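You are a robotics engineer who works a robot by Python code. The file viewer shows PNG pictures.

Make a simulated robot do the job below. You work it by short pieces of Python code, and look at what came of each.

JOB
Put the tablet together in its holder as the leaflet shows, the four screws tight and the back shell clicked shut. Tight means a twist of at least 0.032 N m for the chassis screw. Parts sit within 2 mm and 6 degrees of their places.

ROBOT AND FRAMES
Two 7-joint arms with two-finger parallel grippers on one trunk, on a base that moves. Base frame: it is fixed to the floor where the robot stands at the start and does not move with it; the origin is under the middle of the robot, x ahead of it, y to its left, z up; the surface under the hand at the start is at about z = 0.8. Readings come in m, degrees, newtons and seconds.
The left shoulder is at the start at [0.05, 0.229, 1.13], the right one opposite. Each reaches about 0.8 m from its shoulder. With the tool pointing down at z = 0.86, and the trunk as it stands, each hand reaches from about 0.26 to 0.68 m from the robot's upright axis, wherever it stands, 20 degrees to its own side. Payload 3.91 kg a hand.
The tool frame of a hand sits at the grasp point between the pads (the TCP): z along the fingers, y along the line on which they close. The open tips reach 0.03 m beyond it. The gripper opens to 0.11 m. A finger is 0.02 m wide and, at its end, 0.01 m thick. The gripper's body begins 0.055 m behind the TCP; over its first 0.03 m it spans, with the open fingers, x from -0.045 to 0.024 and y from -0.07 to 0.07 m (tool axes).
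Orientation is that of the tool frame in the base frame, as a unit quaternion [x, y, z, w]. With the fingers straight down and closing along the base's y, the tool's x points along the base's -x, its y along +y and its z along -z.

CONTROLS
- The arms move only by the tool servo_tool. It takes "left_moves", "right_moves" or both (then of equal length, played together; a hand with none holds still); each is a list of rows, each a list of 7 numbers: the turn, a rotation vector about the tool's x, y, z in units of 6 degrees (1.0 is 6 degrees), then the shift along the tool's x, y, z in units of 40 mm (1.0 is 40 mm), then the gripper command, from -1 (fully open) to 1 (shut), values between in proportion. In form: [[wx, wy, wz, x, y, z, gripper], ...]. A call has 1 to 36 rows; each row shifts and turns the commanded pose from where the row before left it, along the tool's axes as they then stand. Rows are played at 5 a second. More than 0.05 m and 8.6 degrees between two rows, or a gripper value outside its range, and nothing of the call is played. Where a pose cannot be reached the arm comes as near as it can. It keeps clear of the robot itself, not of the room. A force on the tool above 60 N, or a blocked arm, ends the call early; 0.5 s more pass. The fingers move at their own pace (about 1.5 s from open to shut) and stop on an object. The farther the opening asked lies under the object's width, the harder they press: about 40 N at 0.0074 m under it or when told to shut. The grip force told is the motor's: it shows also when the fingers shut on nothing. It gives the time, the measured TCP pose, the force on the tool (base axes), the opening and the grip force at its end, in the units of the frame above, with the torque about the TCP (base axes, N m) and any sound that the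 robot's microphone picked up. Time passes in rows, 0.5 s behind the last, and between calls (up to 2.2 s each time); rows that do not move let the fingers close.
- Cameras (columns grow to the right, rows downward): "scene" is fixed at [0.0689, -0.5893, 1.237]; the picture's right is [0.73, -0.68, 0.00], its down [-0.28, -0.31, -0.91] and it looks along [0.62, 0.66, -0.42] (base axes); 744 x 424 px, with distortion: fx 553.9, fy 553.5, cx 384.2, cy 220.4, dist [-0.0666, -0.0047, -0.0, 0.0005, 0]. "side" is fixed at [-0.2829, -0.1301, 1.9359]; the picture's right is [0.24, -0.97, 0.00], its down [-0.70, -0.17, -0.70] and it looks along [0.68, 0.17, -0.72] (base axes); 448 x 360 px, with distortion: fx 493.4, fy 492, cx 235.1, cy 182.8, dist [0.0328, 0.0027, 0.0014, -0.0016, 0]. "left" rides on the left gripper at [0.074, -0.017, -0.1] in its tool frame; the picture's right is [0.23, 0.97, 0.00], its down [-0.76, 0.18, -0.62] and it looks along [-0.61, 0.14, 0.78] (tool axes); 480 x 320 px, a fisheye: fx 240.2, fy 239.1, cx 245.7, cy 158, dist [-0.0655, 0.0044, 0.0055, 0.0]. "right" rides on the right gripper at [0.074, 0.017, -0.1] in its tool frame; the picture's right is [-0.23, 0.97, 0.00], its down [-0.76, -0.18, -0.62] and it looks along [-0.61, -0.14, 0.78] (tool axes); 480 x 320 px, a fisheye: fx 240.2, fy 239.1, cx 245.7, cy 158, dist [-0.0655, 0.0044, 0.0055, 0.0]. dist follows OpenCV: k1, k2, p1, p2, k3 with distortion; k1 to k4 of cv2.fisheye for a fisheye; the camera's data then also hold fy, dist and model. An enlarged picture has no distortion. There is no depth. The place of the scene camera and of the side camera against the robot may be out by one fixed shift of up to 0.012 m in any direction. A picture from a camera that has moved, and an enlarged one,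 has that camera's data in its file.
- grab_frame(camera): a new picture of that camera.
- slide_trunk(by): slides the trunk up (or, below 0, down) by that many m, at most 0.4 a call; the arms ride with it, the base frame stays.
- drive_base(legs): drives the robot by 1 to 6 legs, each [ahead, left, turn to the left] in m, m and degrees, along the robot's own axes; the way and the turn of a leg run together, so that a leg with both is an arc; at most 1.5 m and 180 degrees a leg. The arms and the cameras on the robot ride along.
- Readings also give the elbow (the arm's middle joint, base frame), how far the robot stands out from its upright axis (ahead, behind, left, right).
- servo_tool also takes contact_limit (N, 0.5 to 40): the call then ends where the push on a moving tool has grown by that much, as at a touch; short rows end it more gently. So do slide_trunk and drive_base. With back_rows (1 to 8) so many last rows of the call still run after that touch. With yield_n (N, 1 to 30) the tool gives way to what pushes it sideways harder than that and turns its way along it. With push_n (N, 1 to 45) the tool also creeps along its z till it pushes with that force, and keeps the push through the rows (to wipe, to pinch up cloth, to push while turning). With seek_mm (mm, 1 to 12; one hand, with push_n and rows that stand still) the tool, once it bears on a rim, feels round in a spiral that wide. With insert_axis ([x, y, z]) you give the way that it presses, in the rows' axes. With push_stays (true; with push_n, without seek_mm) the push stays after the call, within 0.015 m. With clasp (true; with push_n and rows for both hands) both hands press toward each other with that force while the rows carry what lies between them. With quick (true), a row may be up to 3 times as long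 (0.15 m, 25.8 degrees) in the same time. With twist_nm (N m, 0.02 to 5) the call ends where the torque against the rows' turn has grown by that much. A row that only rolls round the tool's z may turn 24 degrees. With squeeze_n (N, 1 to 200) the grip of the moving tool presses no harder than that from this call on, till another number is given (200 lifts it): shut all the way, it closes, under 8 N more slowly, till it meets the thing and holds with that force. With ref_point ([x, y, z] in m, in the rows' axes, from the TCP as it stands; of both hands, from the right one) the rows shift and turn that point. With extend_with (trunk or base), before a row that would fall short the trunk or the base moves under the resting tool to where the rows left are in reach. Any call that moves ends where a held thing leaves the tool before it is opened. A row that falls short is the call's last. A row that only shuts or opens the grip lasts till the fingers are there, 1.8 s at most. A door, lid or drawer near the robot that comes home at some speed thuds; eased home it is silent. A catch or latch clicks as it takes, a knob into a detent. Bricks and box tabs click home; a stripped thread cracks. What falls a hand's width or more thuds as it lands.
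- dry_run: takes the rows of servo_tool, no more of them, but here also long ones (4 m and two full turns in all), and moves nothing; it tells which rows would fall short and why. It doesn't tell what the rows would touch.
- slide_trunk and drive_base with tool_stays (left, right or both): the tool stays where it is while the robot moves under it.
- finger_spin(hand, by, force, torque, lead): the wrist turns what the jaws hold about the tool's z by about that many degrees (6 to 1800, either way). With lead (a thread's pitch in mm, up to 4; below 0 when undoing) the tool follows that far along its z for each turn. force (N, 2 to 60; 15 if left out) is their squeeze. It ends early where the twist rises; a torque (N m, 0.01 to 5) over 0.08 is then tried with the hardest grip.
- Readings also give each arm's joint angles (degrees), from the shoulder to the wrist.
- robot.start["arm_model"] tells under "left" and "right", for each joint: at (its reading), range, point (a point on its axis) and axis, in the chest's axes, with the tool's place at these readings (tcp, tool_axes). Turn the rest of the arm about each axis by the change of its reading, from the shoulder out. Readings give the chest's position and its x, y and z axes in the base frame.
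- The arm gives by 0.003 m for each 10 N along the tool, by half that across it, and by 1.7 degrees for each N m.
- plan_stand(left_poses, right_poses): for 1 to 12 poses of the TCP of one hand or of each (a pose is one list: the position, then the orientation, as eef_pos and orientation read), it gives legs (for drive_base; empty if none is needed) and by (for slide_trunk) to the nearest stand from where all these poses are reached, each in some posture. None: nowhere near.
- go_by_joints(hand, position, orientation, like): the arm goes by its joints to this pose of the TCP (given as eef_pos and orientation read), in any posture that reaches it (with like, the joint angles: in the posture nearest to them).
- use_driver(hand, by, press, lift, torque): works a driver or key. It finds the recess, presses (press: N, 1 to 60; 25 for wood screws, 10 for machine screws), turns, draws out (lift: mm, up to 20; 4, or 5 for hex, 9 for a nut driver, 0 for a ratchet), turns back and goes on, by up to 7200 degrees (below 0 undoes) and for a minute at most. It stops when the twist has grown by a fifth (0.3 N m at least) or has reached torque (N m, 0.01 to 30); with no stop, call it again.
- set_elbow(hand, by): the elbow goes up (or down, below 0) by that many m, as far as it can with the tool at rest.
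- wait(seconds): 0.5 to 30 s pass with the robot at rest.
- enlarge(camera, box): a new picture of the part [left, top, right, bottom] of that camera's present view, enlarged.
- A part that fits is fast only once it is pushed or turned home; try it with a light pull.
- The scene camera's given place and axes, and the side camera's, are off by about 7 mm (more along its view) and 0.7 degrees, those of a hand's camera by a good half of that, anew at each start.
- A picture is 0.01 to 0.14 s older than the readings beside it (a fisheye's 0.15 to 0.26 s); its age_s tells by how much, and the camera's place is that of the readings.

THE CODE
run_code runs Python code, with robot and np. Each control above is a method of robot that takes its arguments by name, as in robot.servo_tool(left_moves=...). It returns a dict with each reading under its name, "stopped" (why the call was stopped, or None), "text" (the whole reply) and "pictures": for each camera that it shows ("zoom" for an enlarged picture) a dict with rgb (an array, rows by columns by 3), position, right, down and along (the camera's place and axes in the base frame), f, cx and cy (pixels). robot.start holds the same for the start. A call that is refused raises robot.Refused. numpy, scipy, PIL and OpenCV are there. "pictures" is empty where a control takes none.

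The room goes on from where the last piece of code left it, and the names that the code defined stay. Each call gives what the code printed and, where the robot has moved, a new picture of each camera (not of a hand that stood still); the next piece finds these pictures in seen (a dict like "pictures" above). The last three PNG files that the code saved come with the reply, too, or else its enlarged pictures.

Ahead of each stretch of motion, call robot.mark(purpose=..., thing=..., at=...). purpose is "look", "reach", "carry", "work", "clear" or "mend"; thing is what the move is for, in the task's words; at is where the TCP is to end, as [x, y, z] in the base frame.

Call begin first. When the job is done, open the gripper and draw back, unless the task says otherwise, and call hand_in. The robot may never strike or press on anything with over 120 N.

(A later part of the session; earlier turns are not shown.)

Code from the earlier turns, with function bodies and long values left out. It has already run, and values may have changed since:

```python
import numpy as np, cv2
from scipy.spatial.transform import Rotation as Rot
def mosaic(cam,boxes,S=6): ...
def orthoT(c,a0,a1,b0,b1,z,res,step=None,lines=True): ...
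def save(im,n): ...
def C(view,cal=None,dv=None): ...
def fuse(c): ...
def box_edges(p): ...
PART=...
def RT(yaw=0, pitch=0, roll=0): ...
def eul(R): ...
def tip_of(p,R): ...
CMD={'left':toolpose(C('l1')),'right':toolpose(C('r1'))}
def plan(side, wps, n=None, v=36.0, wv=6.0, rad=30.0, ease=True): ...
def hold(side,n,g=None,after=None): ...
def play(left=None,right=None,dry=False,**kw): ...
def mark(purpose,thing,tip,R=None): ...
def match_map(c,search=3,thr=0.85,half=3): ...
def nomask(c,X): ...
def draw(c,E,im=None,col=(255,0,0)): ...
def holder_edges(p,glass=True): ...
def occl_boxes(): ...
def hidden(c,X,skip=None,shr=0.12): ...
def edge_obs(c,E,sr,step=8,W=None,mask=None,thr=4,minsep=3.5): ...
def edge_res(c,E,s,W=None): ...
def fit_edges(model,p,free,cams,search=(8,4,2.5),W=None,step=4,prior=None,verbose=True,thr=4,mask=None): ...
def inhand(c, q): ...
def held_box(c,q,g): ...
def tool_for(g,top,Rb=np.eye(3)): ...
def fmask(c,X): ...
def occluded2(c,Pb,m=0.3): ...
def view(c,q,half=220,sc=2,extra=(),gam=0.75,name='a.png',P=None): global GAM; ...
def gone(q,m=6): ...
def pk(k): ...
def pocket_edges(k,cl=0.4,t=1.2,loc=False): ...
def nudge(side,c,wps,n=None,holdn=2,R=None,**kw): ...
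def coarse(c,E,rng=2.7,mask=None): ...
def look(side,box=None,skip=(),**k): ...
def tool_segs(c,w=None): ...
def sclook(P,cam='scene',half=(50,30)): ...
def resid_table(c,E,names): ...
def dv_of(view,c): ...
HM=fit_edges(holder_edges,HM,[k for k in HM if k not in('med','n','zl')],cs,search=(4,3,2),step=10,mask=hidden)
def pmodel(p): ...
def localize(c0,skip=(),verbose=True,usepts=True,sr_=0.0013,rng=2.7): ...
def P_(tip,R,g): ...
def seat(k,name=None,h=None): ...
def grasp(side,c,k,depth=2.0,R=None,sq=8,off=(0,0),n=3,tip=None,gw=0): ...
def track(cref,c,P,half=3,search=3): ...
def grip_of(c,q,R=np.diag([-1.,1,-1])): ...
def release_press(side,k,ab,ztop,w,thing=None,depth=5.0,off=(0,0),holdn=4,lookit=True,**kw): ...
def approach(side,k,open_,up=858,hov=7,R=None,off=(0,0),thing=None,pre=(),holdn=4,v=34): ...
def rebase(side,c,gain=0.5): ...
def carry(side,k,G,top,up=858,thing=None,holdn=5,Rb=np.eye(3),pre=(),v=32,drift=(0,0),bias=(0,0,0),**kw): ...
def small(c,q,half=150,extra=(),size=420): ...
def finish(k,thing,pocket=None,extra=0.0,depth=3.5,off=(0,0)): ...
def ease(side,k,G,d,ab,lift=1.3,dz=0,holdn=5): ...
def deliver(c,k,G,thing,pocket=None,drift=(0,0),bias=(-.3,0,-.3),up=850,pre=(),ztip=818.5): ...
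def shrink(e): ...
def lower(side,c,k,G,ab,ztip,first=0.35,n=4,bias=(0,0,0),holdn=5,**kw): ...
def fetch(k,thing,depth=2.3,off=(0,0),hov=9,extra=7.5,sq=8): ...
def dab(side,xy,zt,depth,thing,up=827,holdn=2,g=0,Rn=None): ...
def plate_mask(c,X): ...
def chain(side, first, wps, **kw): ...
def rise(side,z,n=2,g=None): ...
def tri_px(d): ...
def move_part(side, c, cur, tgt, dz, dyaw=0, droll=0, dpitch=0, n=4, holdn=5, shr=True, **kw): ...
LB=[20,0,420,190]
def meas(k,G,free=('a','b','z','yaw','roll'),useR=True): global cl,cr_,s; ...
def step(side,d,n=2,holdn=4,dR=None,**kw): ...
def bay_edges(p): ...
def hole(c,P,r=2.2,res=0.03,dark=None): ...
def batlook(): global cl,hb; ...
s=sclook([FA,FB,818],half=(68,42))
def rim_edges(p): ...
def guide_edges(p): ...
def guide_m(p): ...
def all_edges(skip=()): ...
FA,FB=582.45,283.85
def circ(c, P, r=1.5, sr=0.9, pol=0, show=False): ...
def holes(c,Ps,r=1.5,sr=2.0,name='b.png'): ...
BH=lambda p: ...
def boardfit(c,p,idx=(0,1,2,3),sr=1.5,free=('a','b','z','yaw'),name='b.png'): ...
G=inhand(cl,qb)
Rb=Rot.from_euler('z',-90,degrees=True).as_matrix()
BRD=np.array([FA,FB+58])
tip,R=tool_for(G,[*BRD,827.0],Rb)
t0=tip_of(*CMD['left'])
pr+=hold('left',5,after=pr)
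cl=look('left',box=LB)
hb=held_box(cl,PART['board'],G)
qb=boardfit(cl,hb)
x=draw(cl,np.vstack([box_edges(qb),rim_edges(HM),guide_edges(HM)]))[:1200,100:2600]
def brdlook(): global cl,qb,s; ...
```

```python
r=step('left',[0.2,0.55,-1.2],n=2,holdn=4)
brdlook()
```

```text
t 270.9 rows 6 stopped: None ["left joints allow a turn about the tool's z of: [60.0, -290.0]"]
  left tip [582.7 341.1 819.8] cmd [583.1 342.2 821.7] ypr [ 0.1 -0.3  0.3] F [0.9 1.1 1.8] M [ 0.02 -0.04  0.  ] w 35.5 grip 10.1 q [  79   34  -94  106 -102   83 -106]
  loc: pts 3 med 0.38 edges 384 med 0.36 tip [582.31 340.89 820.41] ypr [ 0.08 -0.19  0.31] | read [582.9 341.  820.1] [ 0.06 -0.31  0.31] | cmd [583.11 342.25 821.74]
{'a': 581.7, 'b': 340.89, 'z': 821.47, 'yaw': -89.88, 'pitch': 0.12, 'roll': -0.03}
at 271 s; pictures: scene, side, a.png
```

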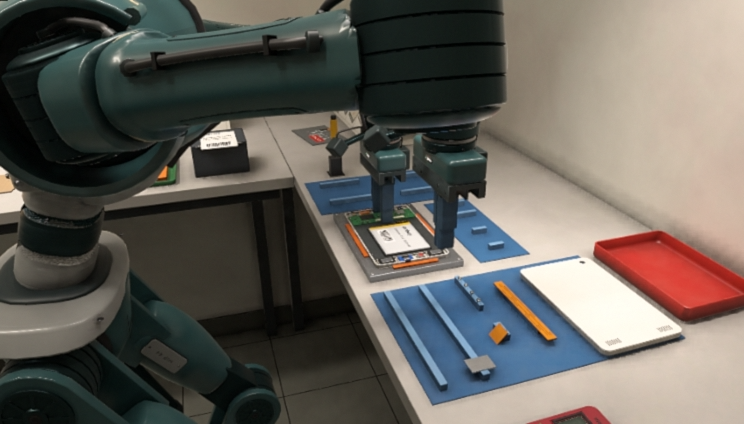

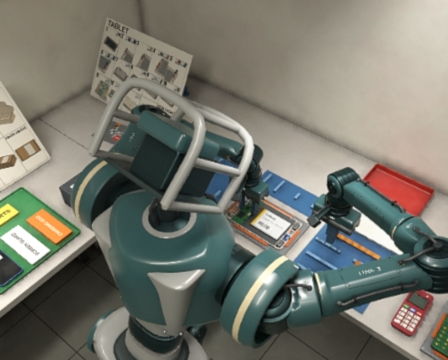

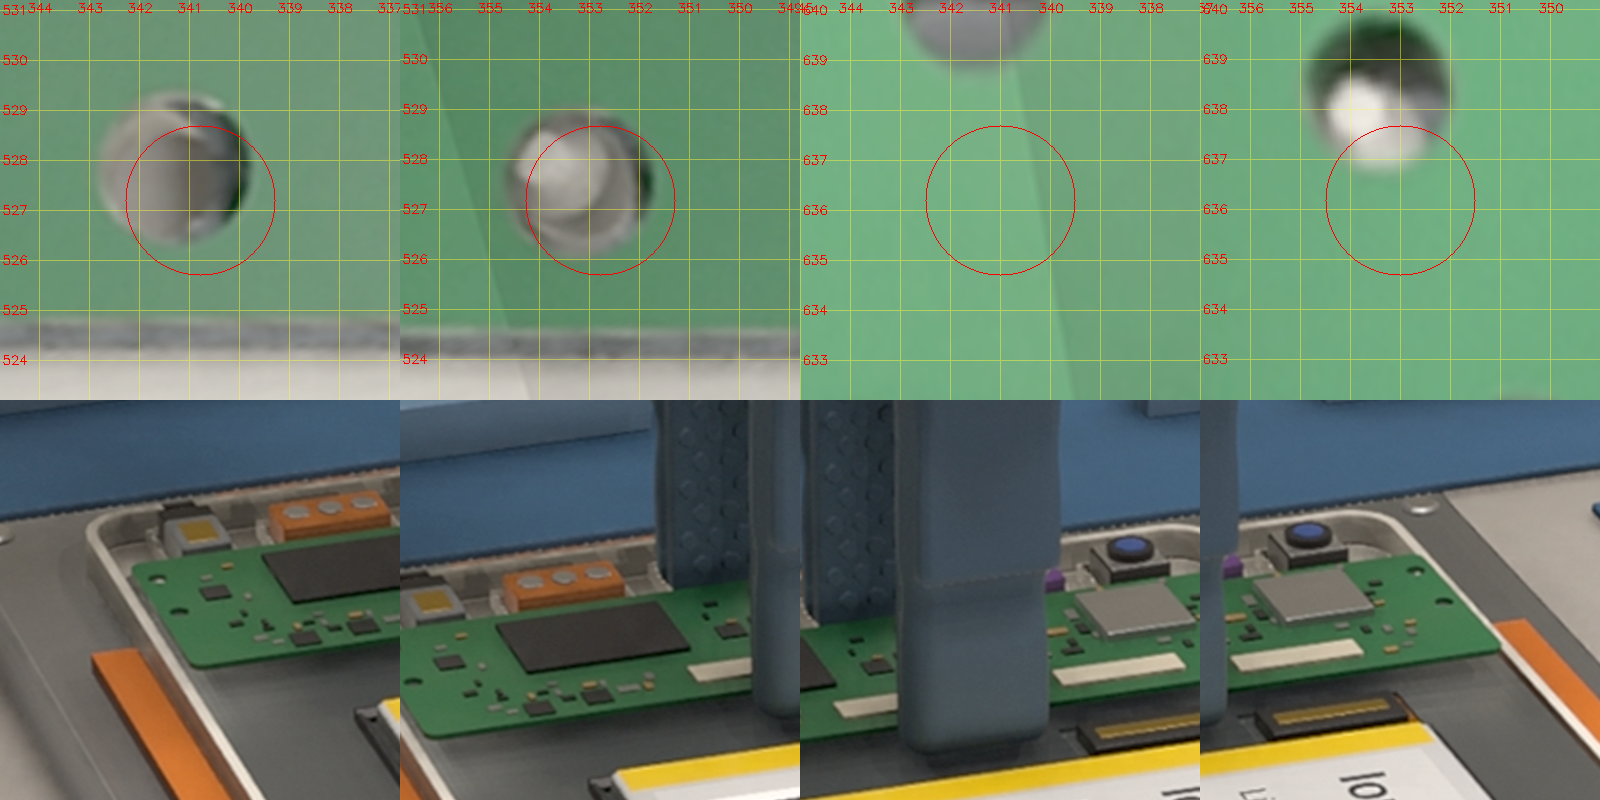

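```python
r=step('left',[0.3,0.3,-0.3],n=1,holdn=3)
t0=tip_of(*CMD['left']); R=CMD['left'][1]
pr=[P_(t0+[0,0,.2],R,40),P_(t0+[0,0,1],R,40),P_(t0+[0,0,3],R,40),P_(t0+[0,0,5],R,40)]; pr+=hold('left',3,after=pr)
r=play(left=pr)
cl=look('left',box=LB)
qb=boardfit(cl,{**qb,'a':FA,'b':FB+58,'z':818.6,'pitch':0,'roll':0,'yaw':-90},idx=(0,2),free=('a','b','z','yaw'),name=None)
s=sclook([FA,FB+58,818],half=(50,25))
view(s,None,half=280,sc=2.5,P=[FA,FB+58,819],name='b.png')
x=draw(cl,np.vstack([box_edges(qb)]))[:1200,100:2600]
save(cv2.resize(x,None,fx=.7,fy=.7,interpolation=cv2.INTER_AREA),'a.png')
```

```text
t 271.8 rows 4 stopped: None ["left joints allow a turn about the tool's z of: [60.0, -290.0]"]
  left tip [583.9 341.2 819. ] cmd [583.4 342.5 821.4] ypr [ 0.1 -0.3  0.3] F [ 0.9  0.4 -0.5] M [-0.    0.03  0.  ] w 35.5 grip 10.6 q [  79   34  -94  106 -102   83 -106]
t 273.6 rows 7 stopped: None ["left joints allow a turn about the tool's z of: [60.0, -290.0]"]
  left tip [582.6 340.7 825. ] cmd [583.4 342.5 826.4] ypr [ 0.1 -0.3  0.3] F [ 0.2 -1.4 -1. ] M [ 0.03 -0.02  0.04] w 40.4 grip 0.1 q [  80   34  -94  106 -102   83 -106]
  loc: pts 3 med 0.40 edges 465 med 0.30 tip [582.34 340.85 824.93] ypr [ 0.11 -0.22  0.3 ] | read [583.1 341.3 825. ] [ 0.07 -0.32  0.34] | cmd [583.41 342.55 826.44]
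   hole [636.65 341.95 818.6 ] 2.9 off [-0.3  0.1]
   hole [527.65 341.85 818.6 ] 4.0 off [-0.3  0. ]
  board {'a': 582.15, 'b': 341.9, 'z': 818.6, 'yaw': -89.95} res 0.0
at 274 s; pictures: scene, left, side, b.png, a.png
```

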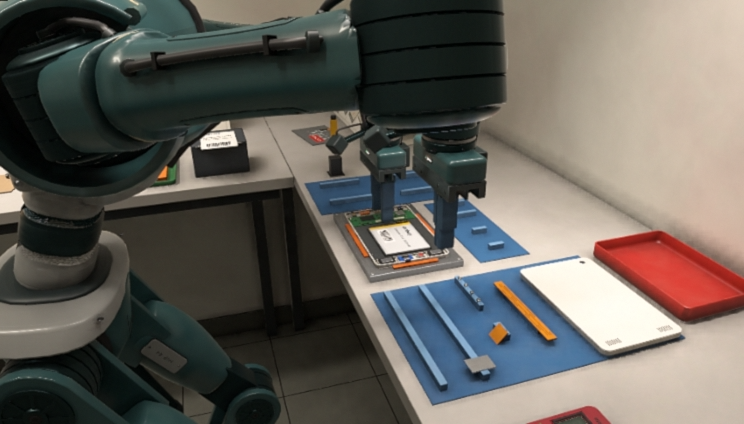

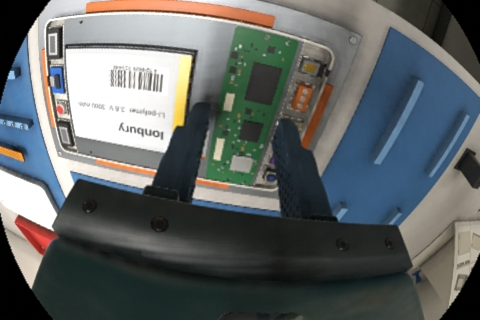

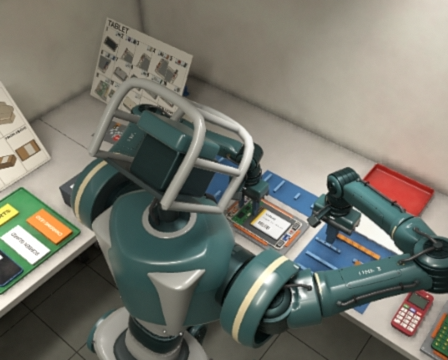

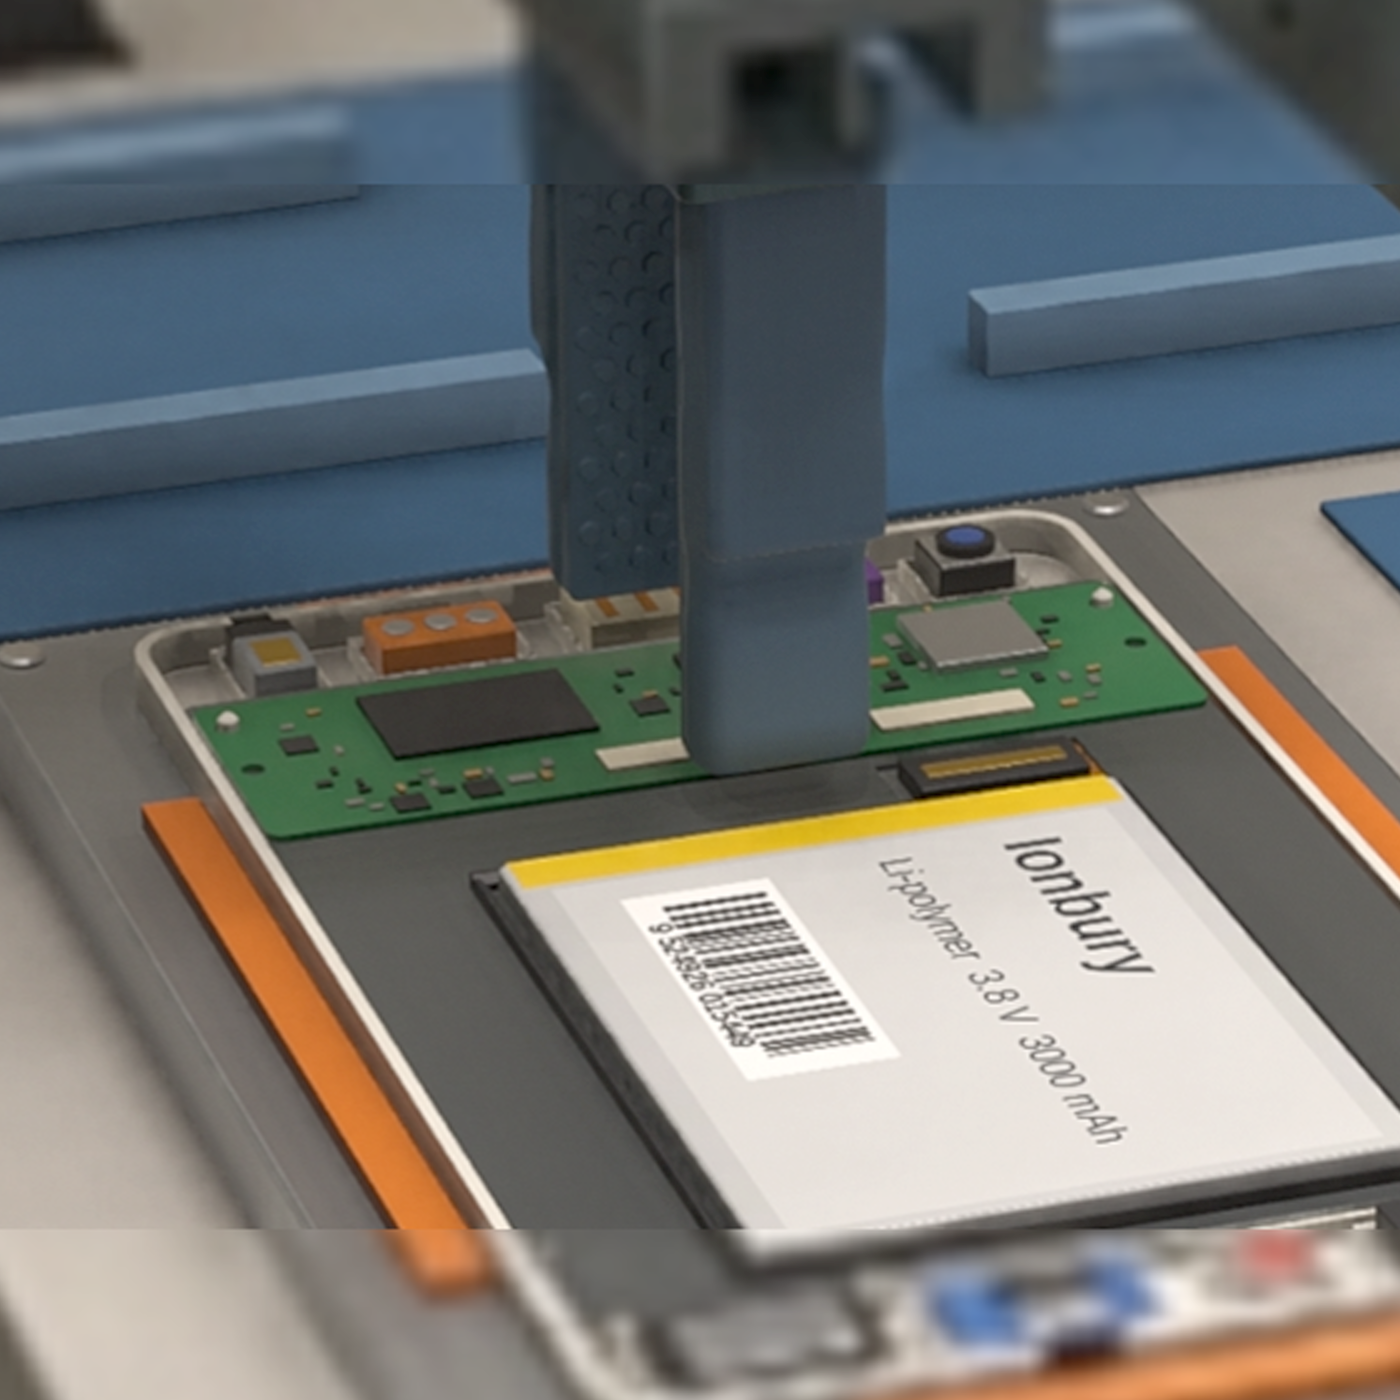

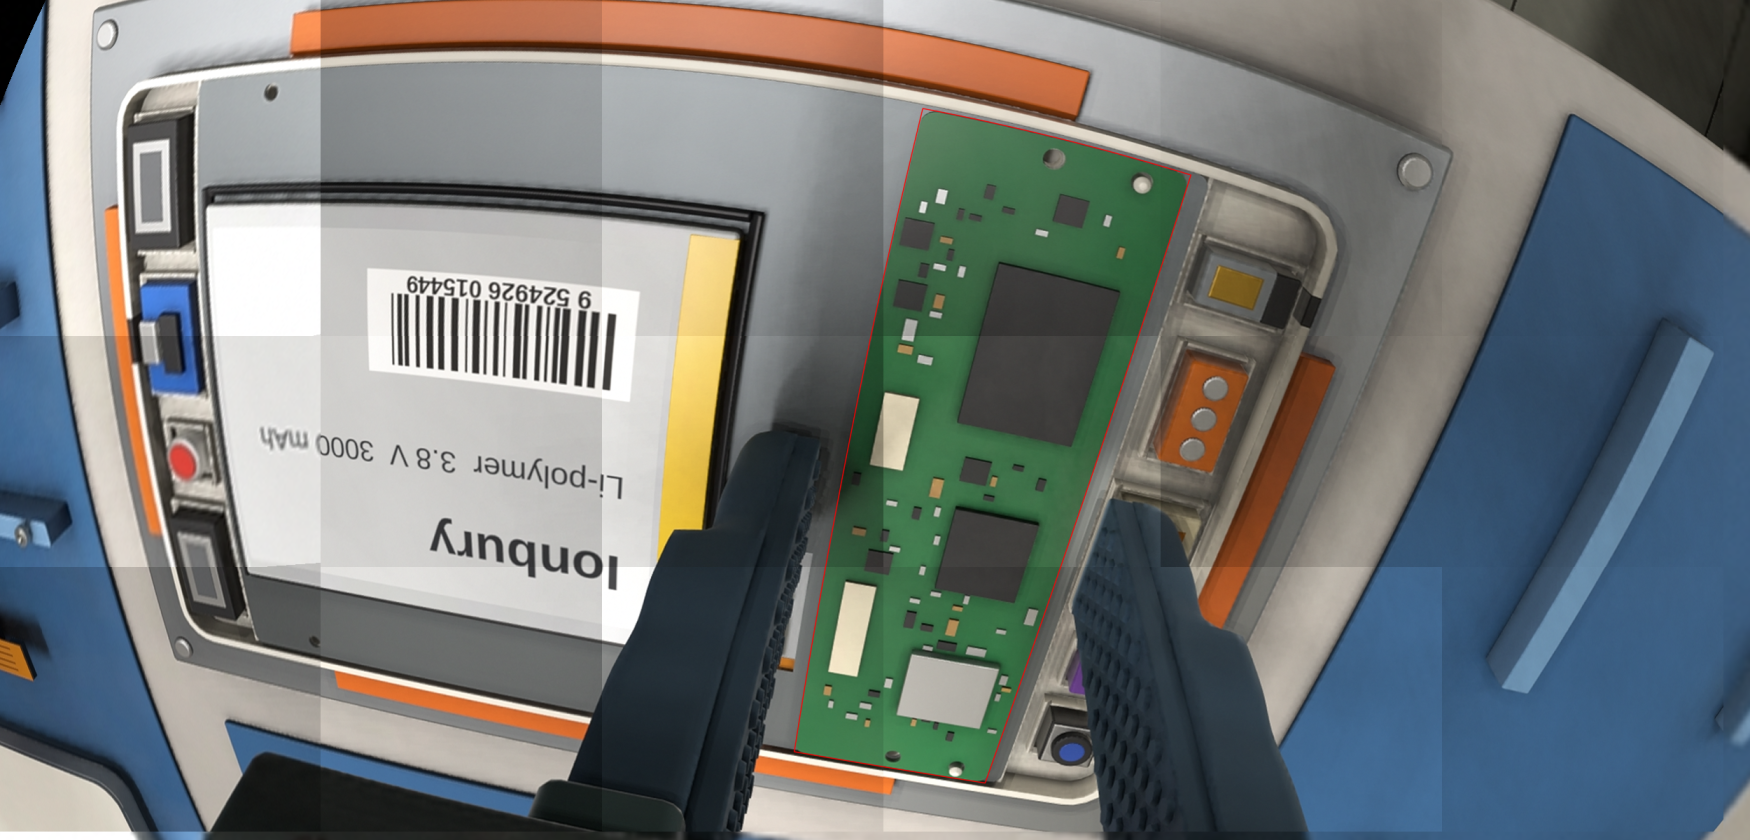

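```python
t0=tip_of(*CMD['left']); R=CMD['left'][1]; x,y=t0[0],t0[1]+.5
mark('work','main board',[x,y,819.5],R)
pr=[P_([x,y,826.4],R,25),P_([x,y,826],R,10),P_([x,y,824],R,10),P_([x,y,821],R,10),P_([x,y,818.2],R,10)]; pr+=hold('left',4,after=pr)
r=play(left=pr)
cl=look('left',box=LB)
qb=boardfit(cl,qb,idx=(2,),free=('a','b'),name=None)
s=sclook([FA,FB+58,818],half=(50,25))
view(s,None,half=280,sc=2.5,P=[FA,FB+58,819],name='b.png');
```

```text
t 277.2 rows 9 stopped: None ["left joints allow a turn about the tool's z of: [60.0, -290.0]"]
  left tip [583.  342.6 819.6] cmd [583.4 343.  818.2] ypr [ 0.1 -0.4  0.3] F [-0.7 -0.2  6.1] M [0.07 0.01 0.  ] w 10.3 grip 0.4 q [  79   34  -94  106 -102   83 -106]
  loc: pts 3 med 0.49 edges 400 med 0.39 tip [582.15 342.05 819.9 ] ypr [ 0.08 -0.34  0.35] | read [583.7 342.9 819.8] [ 0.09 -0.41  0.39] | cmd [583.41 343.05 818.2 ]
   hole [527.9  341.85 818.6 ] 4.0 off [0.25 0.  ]
  board {'a': 582.4, 'b': 341.9} res 0.0
at 277 s; pictures: scene, left, side, b.png
```

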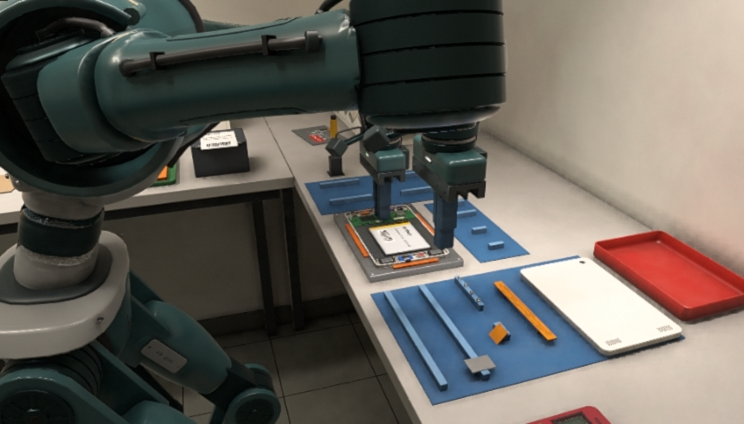

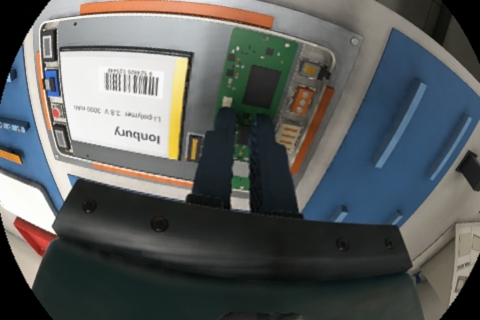

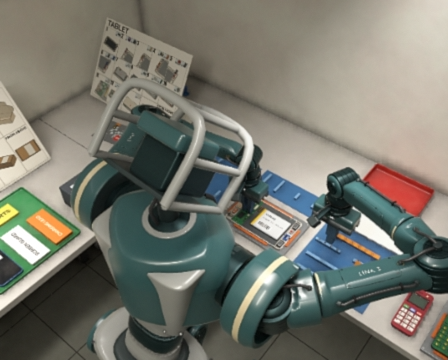

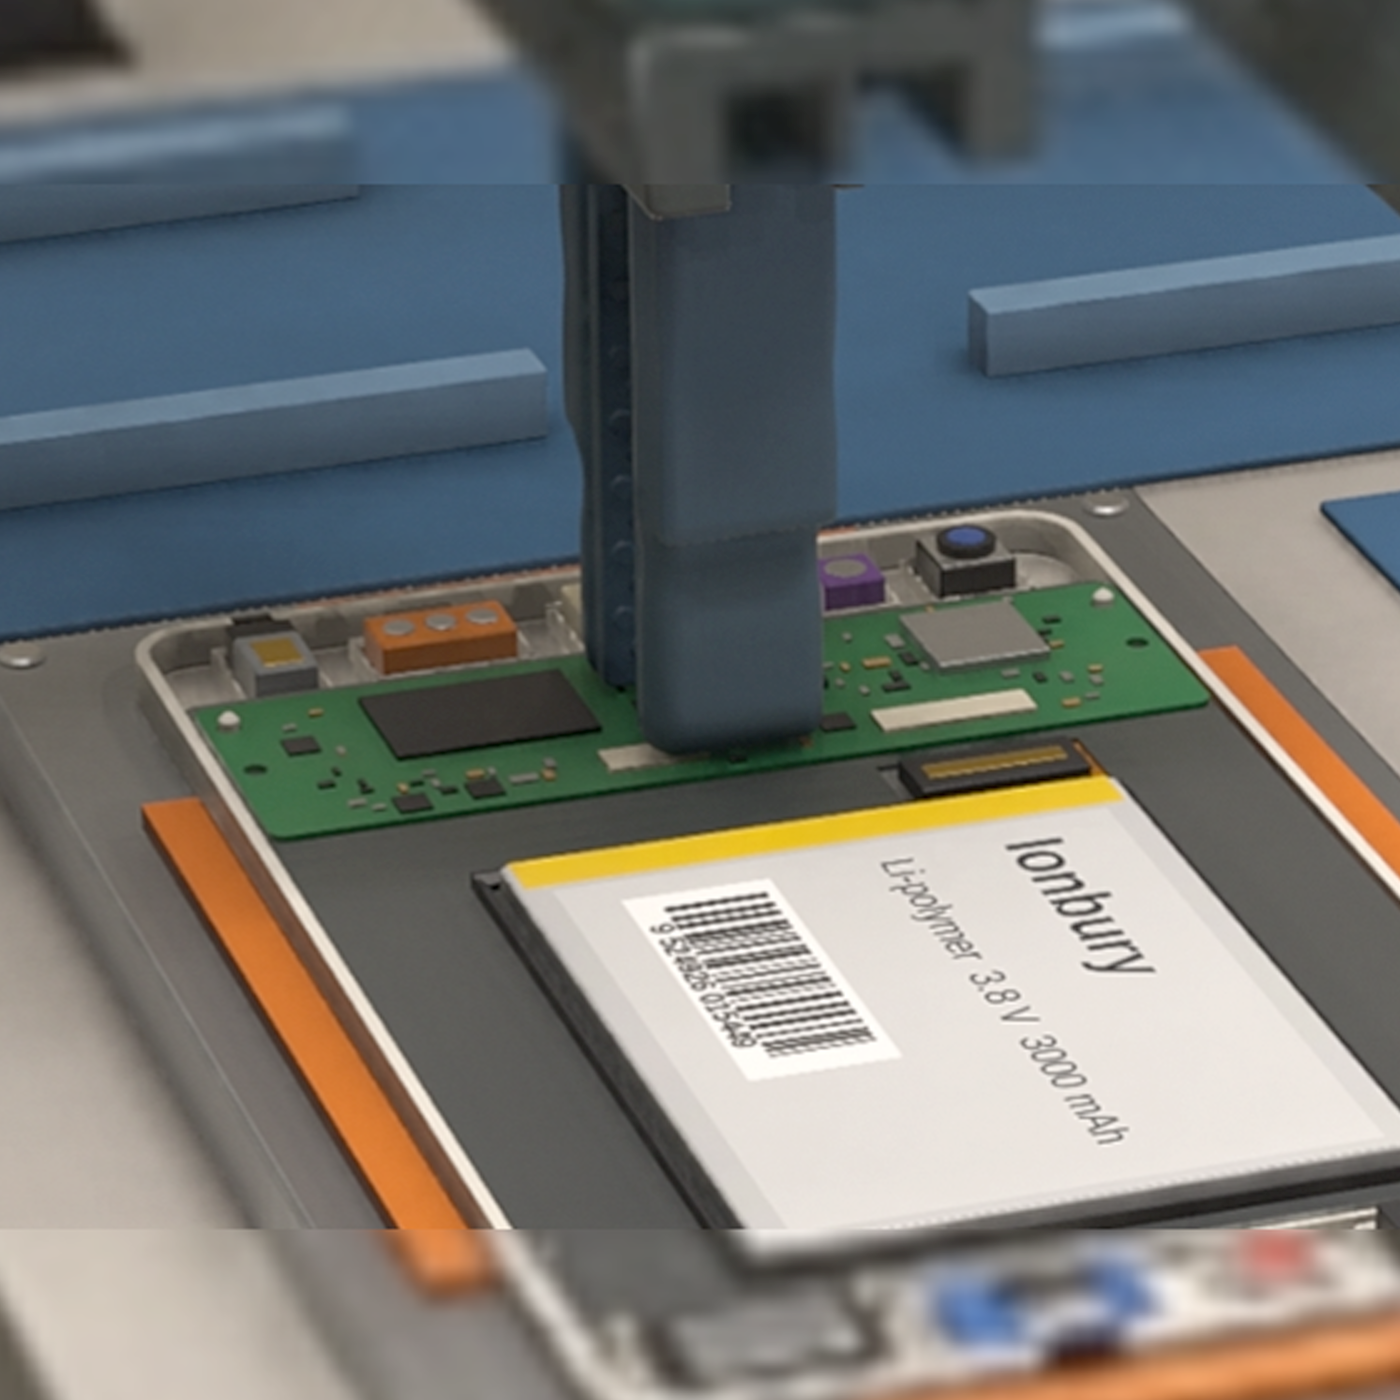

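```python
PART['board'].update(a=582.4,b=341.9,z=818.6,yaw=-90,held=0,noloc=1); CBRD=cl
cr2=look('right',box=[150,40,330,150])
ss=sclook([627.5,89,813],half=(22,18))
ims=[view(c_,None,half=h,sc=350/h,P=[627.5,89,813],name=None)[:700,:700] for c_,h in((cr2,200),(ss,115))]
sd=sclook([568,628.7,870],half=(20,40)); ims.append(view(sd,None,half=210,sc=350/210,P=[568,628.7,870],name=None)[:700,:700])
save(np.hstack([cv2.resize(i,(590,590)) for i in ims]),'a.png')
save(orthoT(cr2,620,635,50,128,814.0,0.045,step=2,lines=False),'b.png')
```

```text
loc: pts 6 med 0.27 edges 403 med 0.20 tip [573.52  64.13 904.19] ypr [ 0.12 -0.01 -0.11] | read [574.   64.2 904.5] [ 0.12  0.01 -0.14] | cmd [572.  62. 905.]
at 277 s; pictures: a.png, b.png
```

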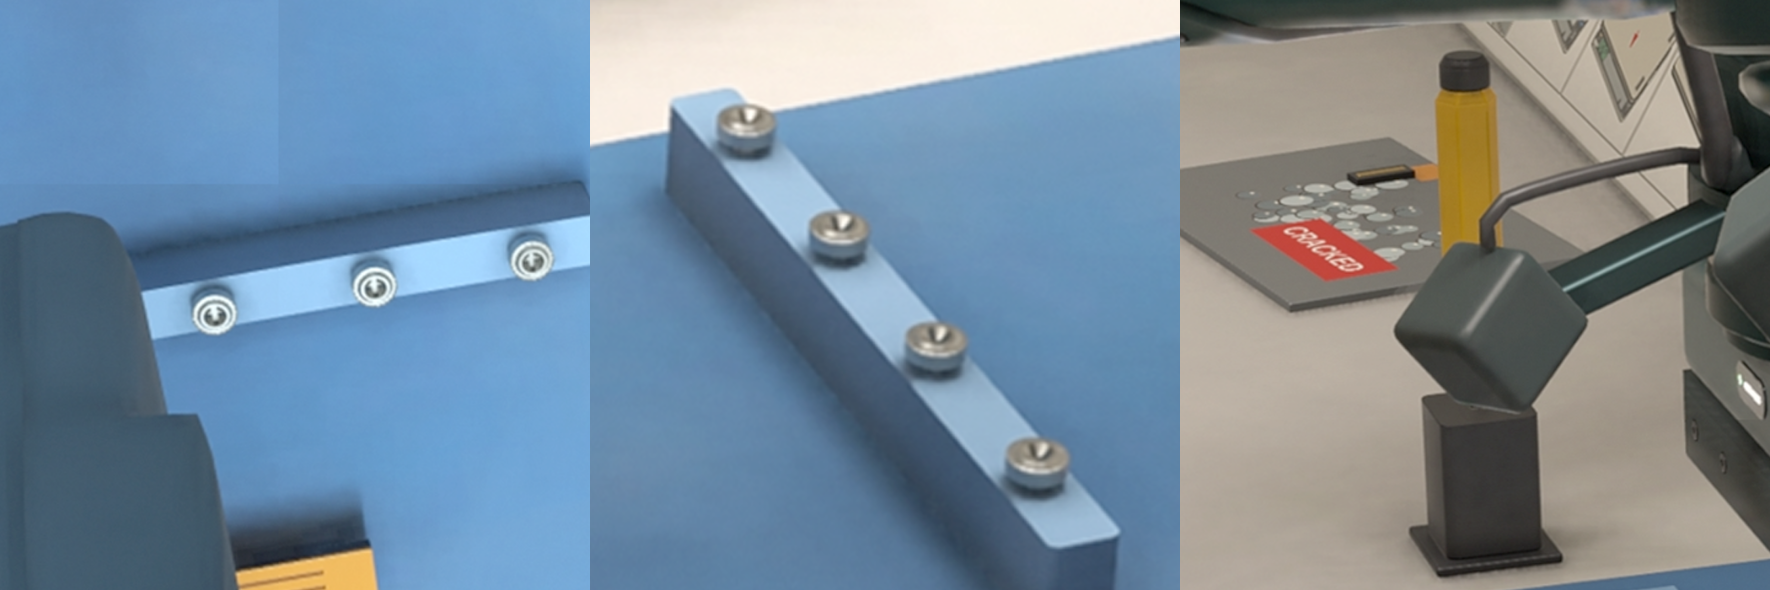

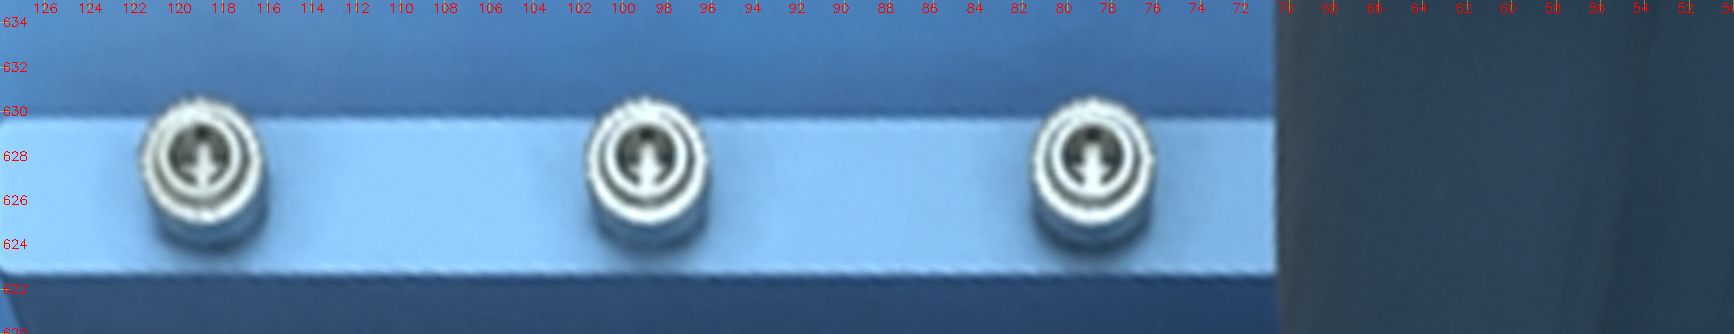

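```python
SC=[np.array([627.55,b,814.5]) for b in(118.9,98.85,78.8,58.8)]
mark('reach','screw',SC[0]-[0,0,2.3])
t0=tip_of(*CMD['left'])
pl=chain('left',rise('left',832,n=2),[([t0[0],t0[1]+20,880],None,20),([570,480,958],RT(0),30),([568,628.8,958],RT(0),32),([568,628.8,946],RT(0),32)],v=36,rad=40); pl+=hold('left',4,after=pl)
pr=plan('right',[([SC[0][0]-4,SC[0][1]-4,850],RT(0),11),(SC[0]+[0,0,6],RT(0),11)],v=22,rad=25); pr+=hold('right',4,after=pr)
print(len(pl),len(pr)); pr=hold('right',max(0,len(pl)-len(pr)))+pr
r=play(left=pl,right=pr)
cR=look('right')
m=C(fuse(mosaic('left',[[150,30,330,190]]))); cd=m
ims=[view(cR,None,half=150,sc=2.8,P=SC[0],name=None),view(m,None,half=300,sc=1.4,P=[568,628.8,910],name=None)]
save(np.hstack([i[:838,:838] for i in ims]),'a.png')
```

```text
19 12
t 281.1 rows 19 stopped: None ["left joints allow a turn about the tool's z of: [20.0, -320.0]", "right joints allow a turn about the tool's z of: [120.0, -230.0]"]
  left tip [564.7 627.4 944.2] cmd [568.  628.8 946. ] ypr [ 0.  -0.1  0. ] F [0.2 0.2 0.5] M [-0.01 -0.04  0.03] w 31.3 grip 0.0 q [  89   79  -83  109  -89   95 -149]
  right tip [631.2 119.5 817.6] cmd [627.6 118.9 820.5] ypr [ 0.1  0.1 -0.1] F [0.2 0.1 0.1] M [ 0.04 -0.01  0.02] w 11.1 grip 0.2 q [  92   28 -110   93   90  -71   64]
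  loc: pts 3 med 0.58 edges 453 med 0.36 tip [630.89 119.11 817.9 ] ypr [ 0.08  0.09 -0.01] | read [631.5 119.1 817.5] [ 0.12  0.1  -0.1 ] | cmd [627.55 118.9  820.5 ]
at 281 s; pictures: scene, right, left, side, a.png
```

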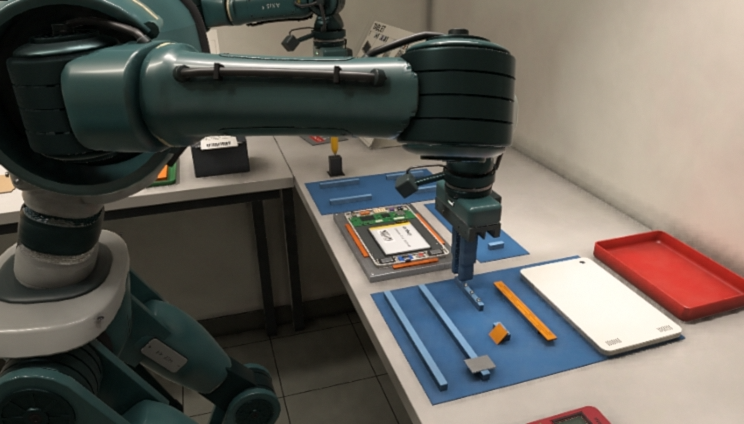

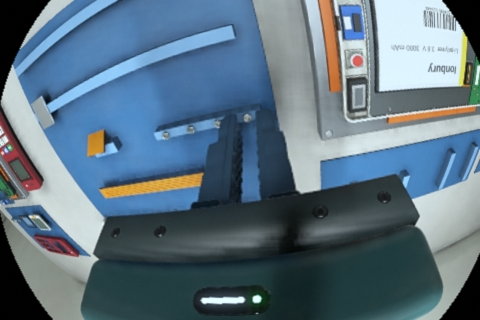

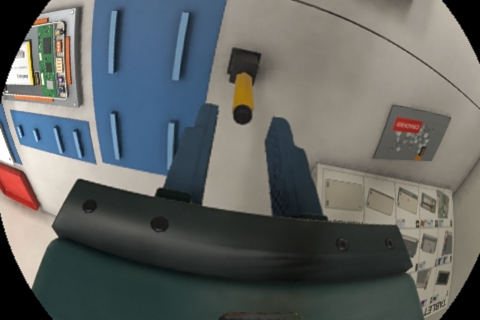

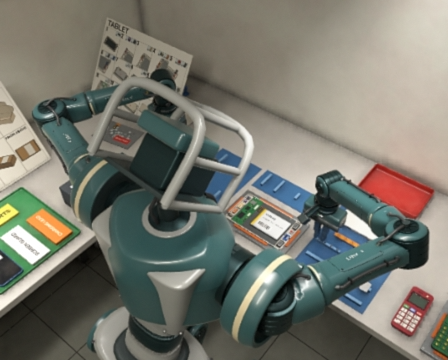

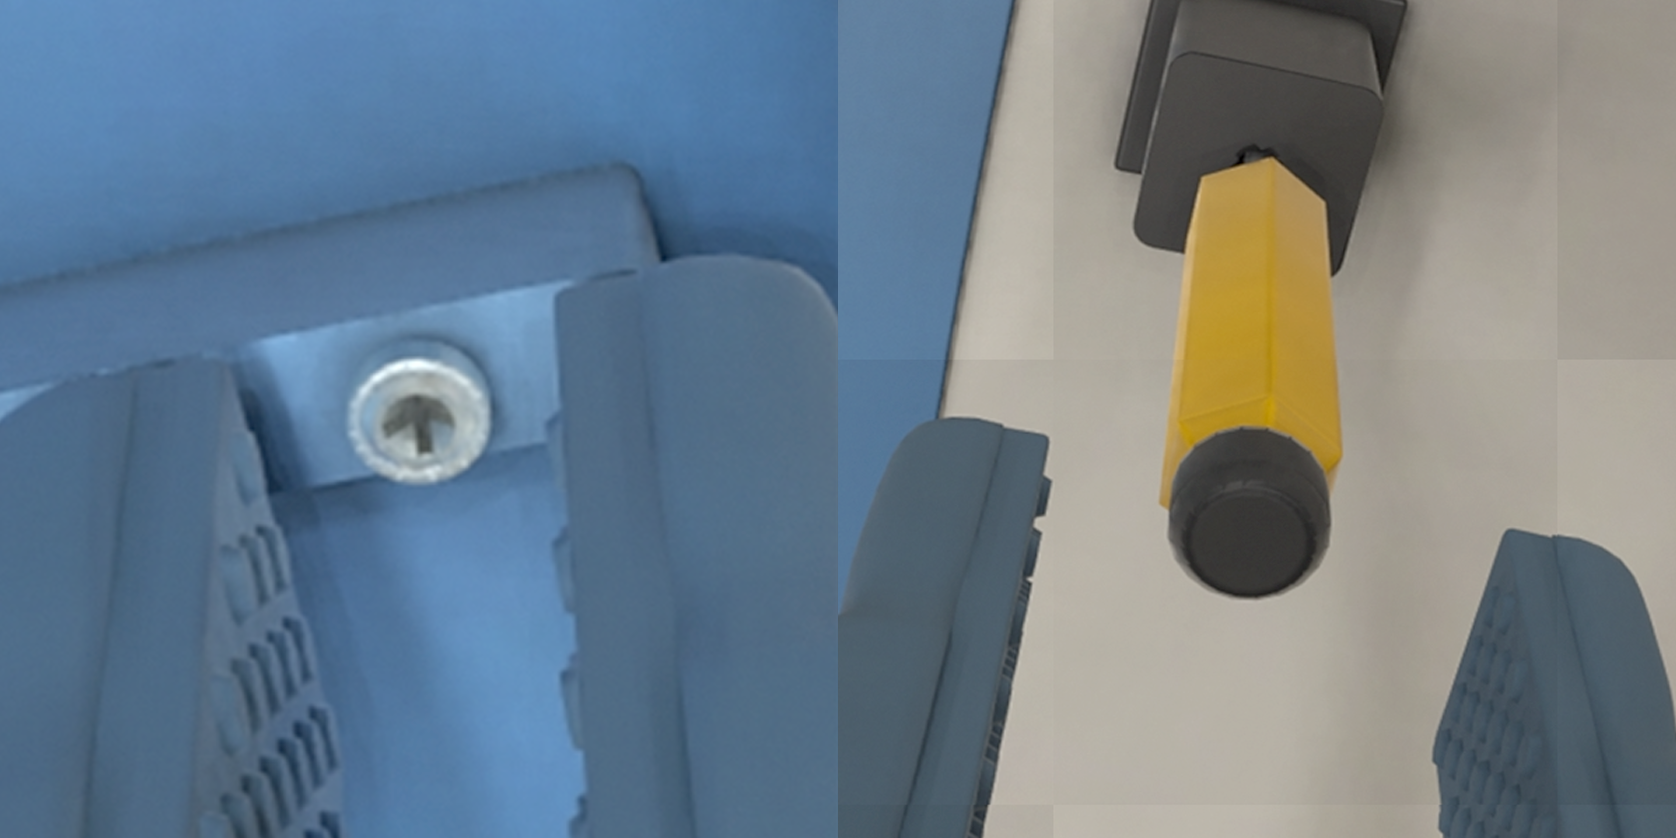

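```python
m=C(fuse(mosaic('left',[[305,155,465,305]])))
x=m['rgb'][155*6:305*6,305*6:465*6]
x=np.rot90(x,2); x=(255*(x/255.)**0.8).astype(np.uint8)
save(cv2.resize(np.ascontiguousarray(x),None,fx=1.6,fy=1.6,interpolation=cv2.INTER_CUBIC),'a.png')
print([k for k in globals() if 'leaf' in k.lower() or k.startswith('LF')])
```

```text
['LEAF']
at 281 s; pictures: a.png
```

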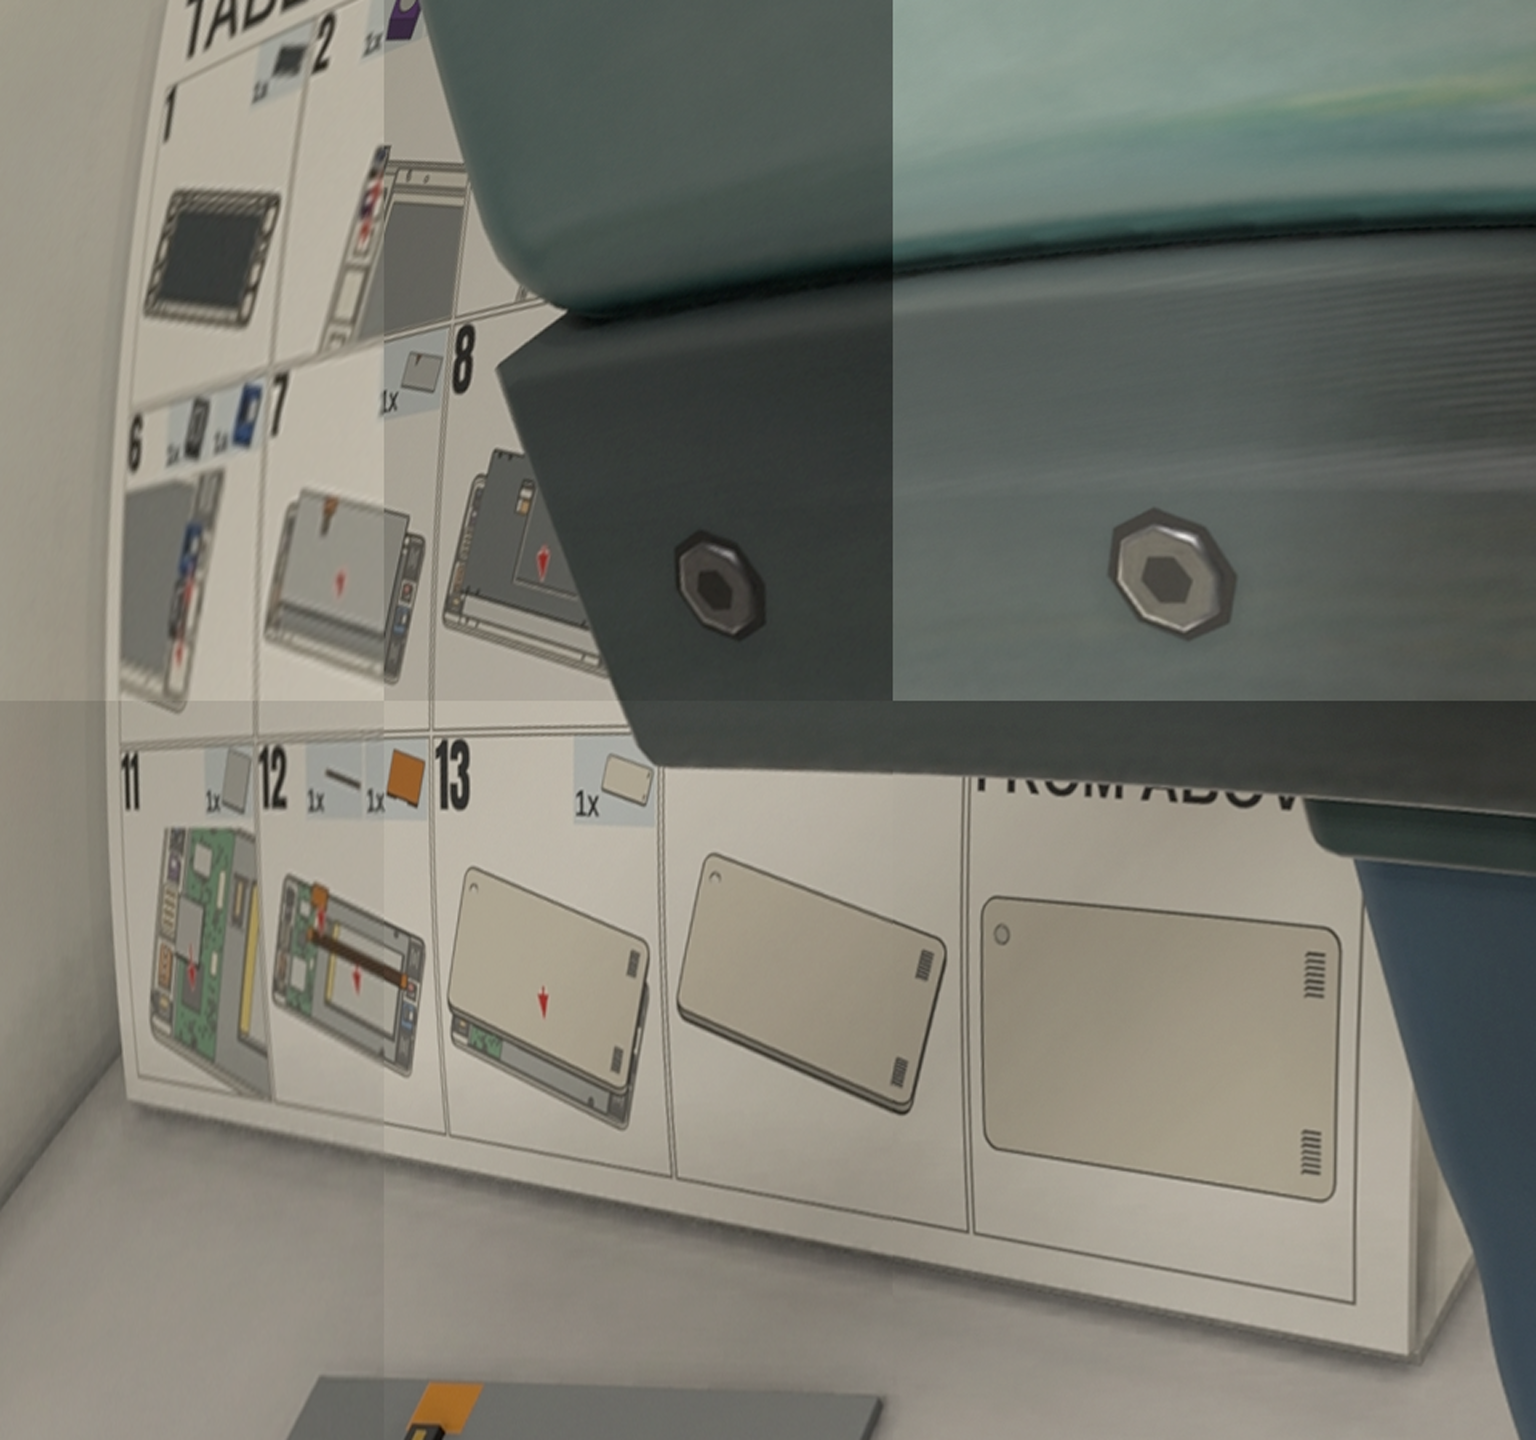

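```python
def head(c,P,r=2.7,sr=1.5,show=True):
    Q,sc_=circ(c,P,r,sr); 
    if show: print('   head',Q.round(2),sc_,'from tip',(Q-c['tip']).round(2))
    return Q
def showhead(c,Q,r=2.75,half=8):
    im=orthoT(c,Q[0]-half,Q[0]+half,Q[1]-half,Q[1]+half,Q[2],0.03,step=2,lines=False)[:530,:530].copy(); cv2.circle(im,(int(half/.03),int(half/.03)),int(r/0.03),(255,0,0),1); return im
Q=head(cR,SC[0]-[0,0,.3]); i0=showhead(cR,Q)
r=move_part('right',cR,cR['tip'],SC[0],812.7-cR['tip'][2],n=3,holdn=4)
cR=look('right'); Q=head(cR,SC[0]-[0,0,.3])
ss=sclook(SC[0],half=(16,12))
save(np.hstack([i0,showhead(cR,Q),view(ss,None,half=66,sc=4.02,P=SC[0],name=None)[:530,:530]]),'a.png')
```

```text
head [627.7  118.85 814.2 ] 2.3 from tip [-3.19 -0.26 -3.7 ]
t 282.6 rows 7 stopped: None ["right joints allow a turn about the tool's z of: [100.0, -230.0]"]
  right tip [626.7 118.4 814.2] cmd [628.3 119.  812.7] ypr [ 0.1  0.1 -0.1] F [ 0.5  0.3 -0.6] M [ 0.03 -0.03 -0.02] w 11.1 grip 0.1 q [  91   29 -110   94   90  -70   64]
  loc: pts 3 med 0.69 edges 448 med 0.35 tip [627.38 118.29 813.11] ypr [ 0.07  0.16 -0.01] | read [627.1 118.8 813.6] [ 0.1   0.19 -0.09] | cmd [628.3  118.98 812.7 ]
   head [626.9 119.  814.2] 1.6 from tip [-0.48  0.71  1.09]
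at 283 s; pictures: scene, right, side, a.png
```

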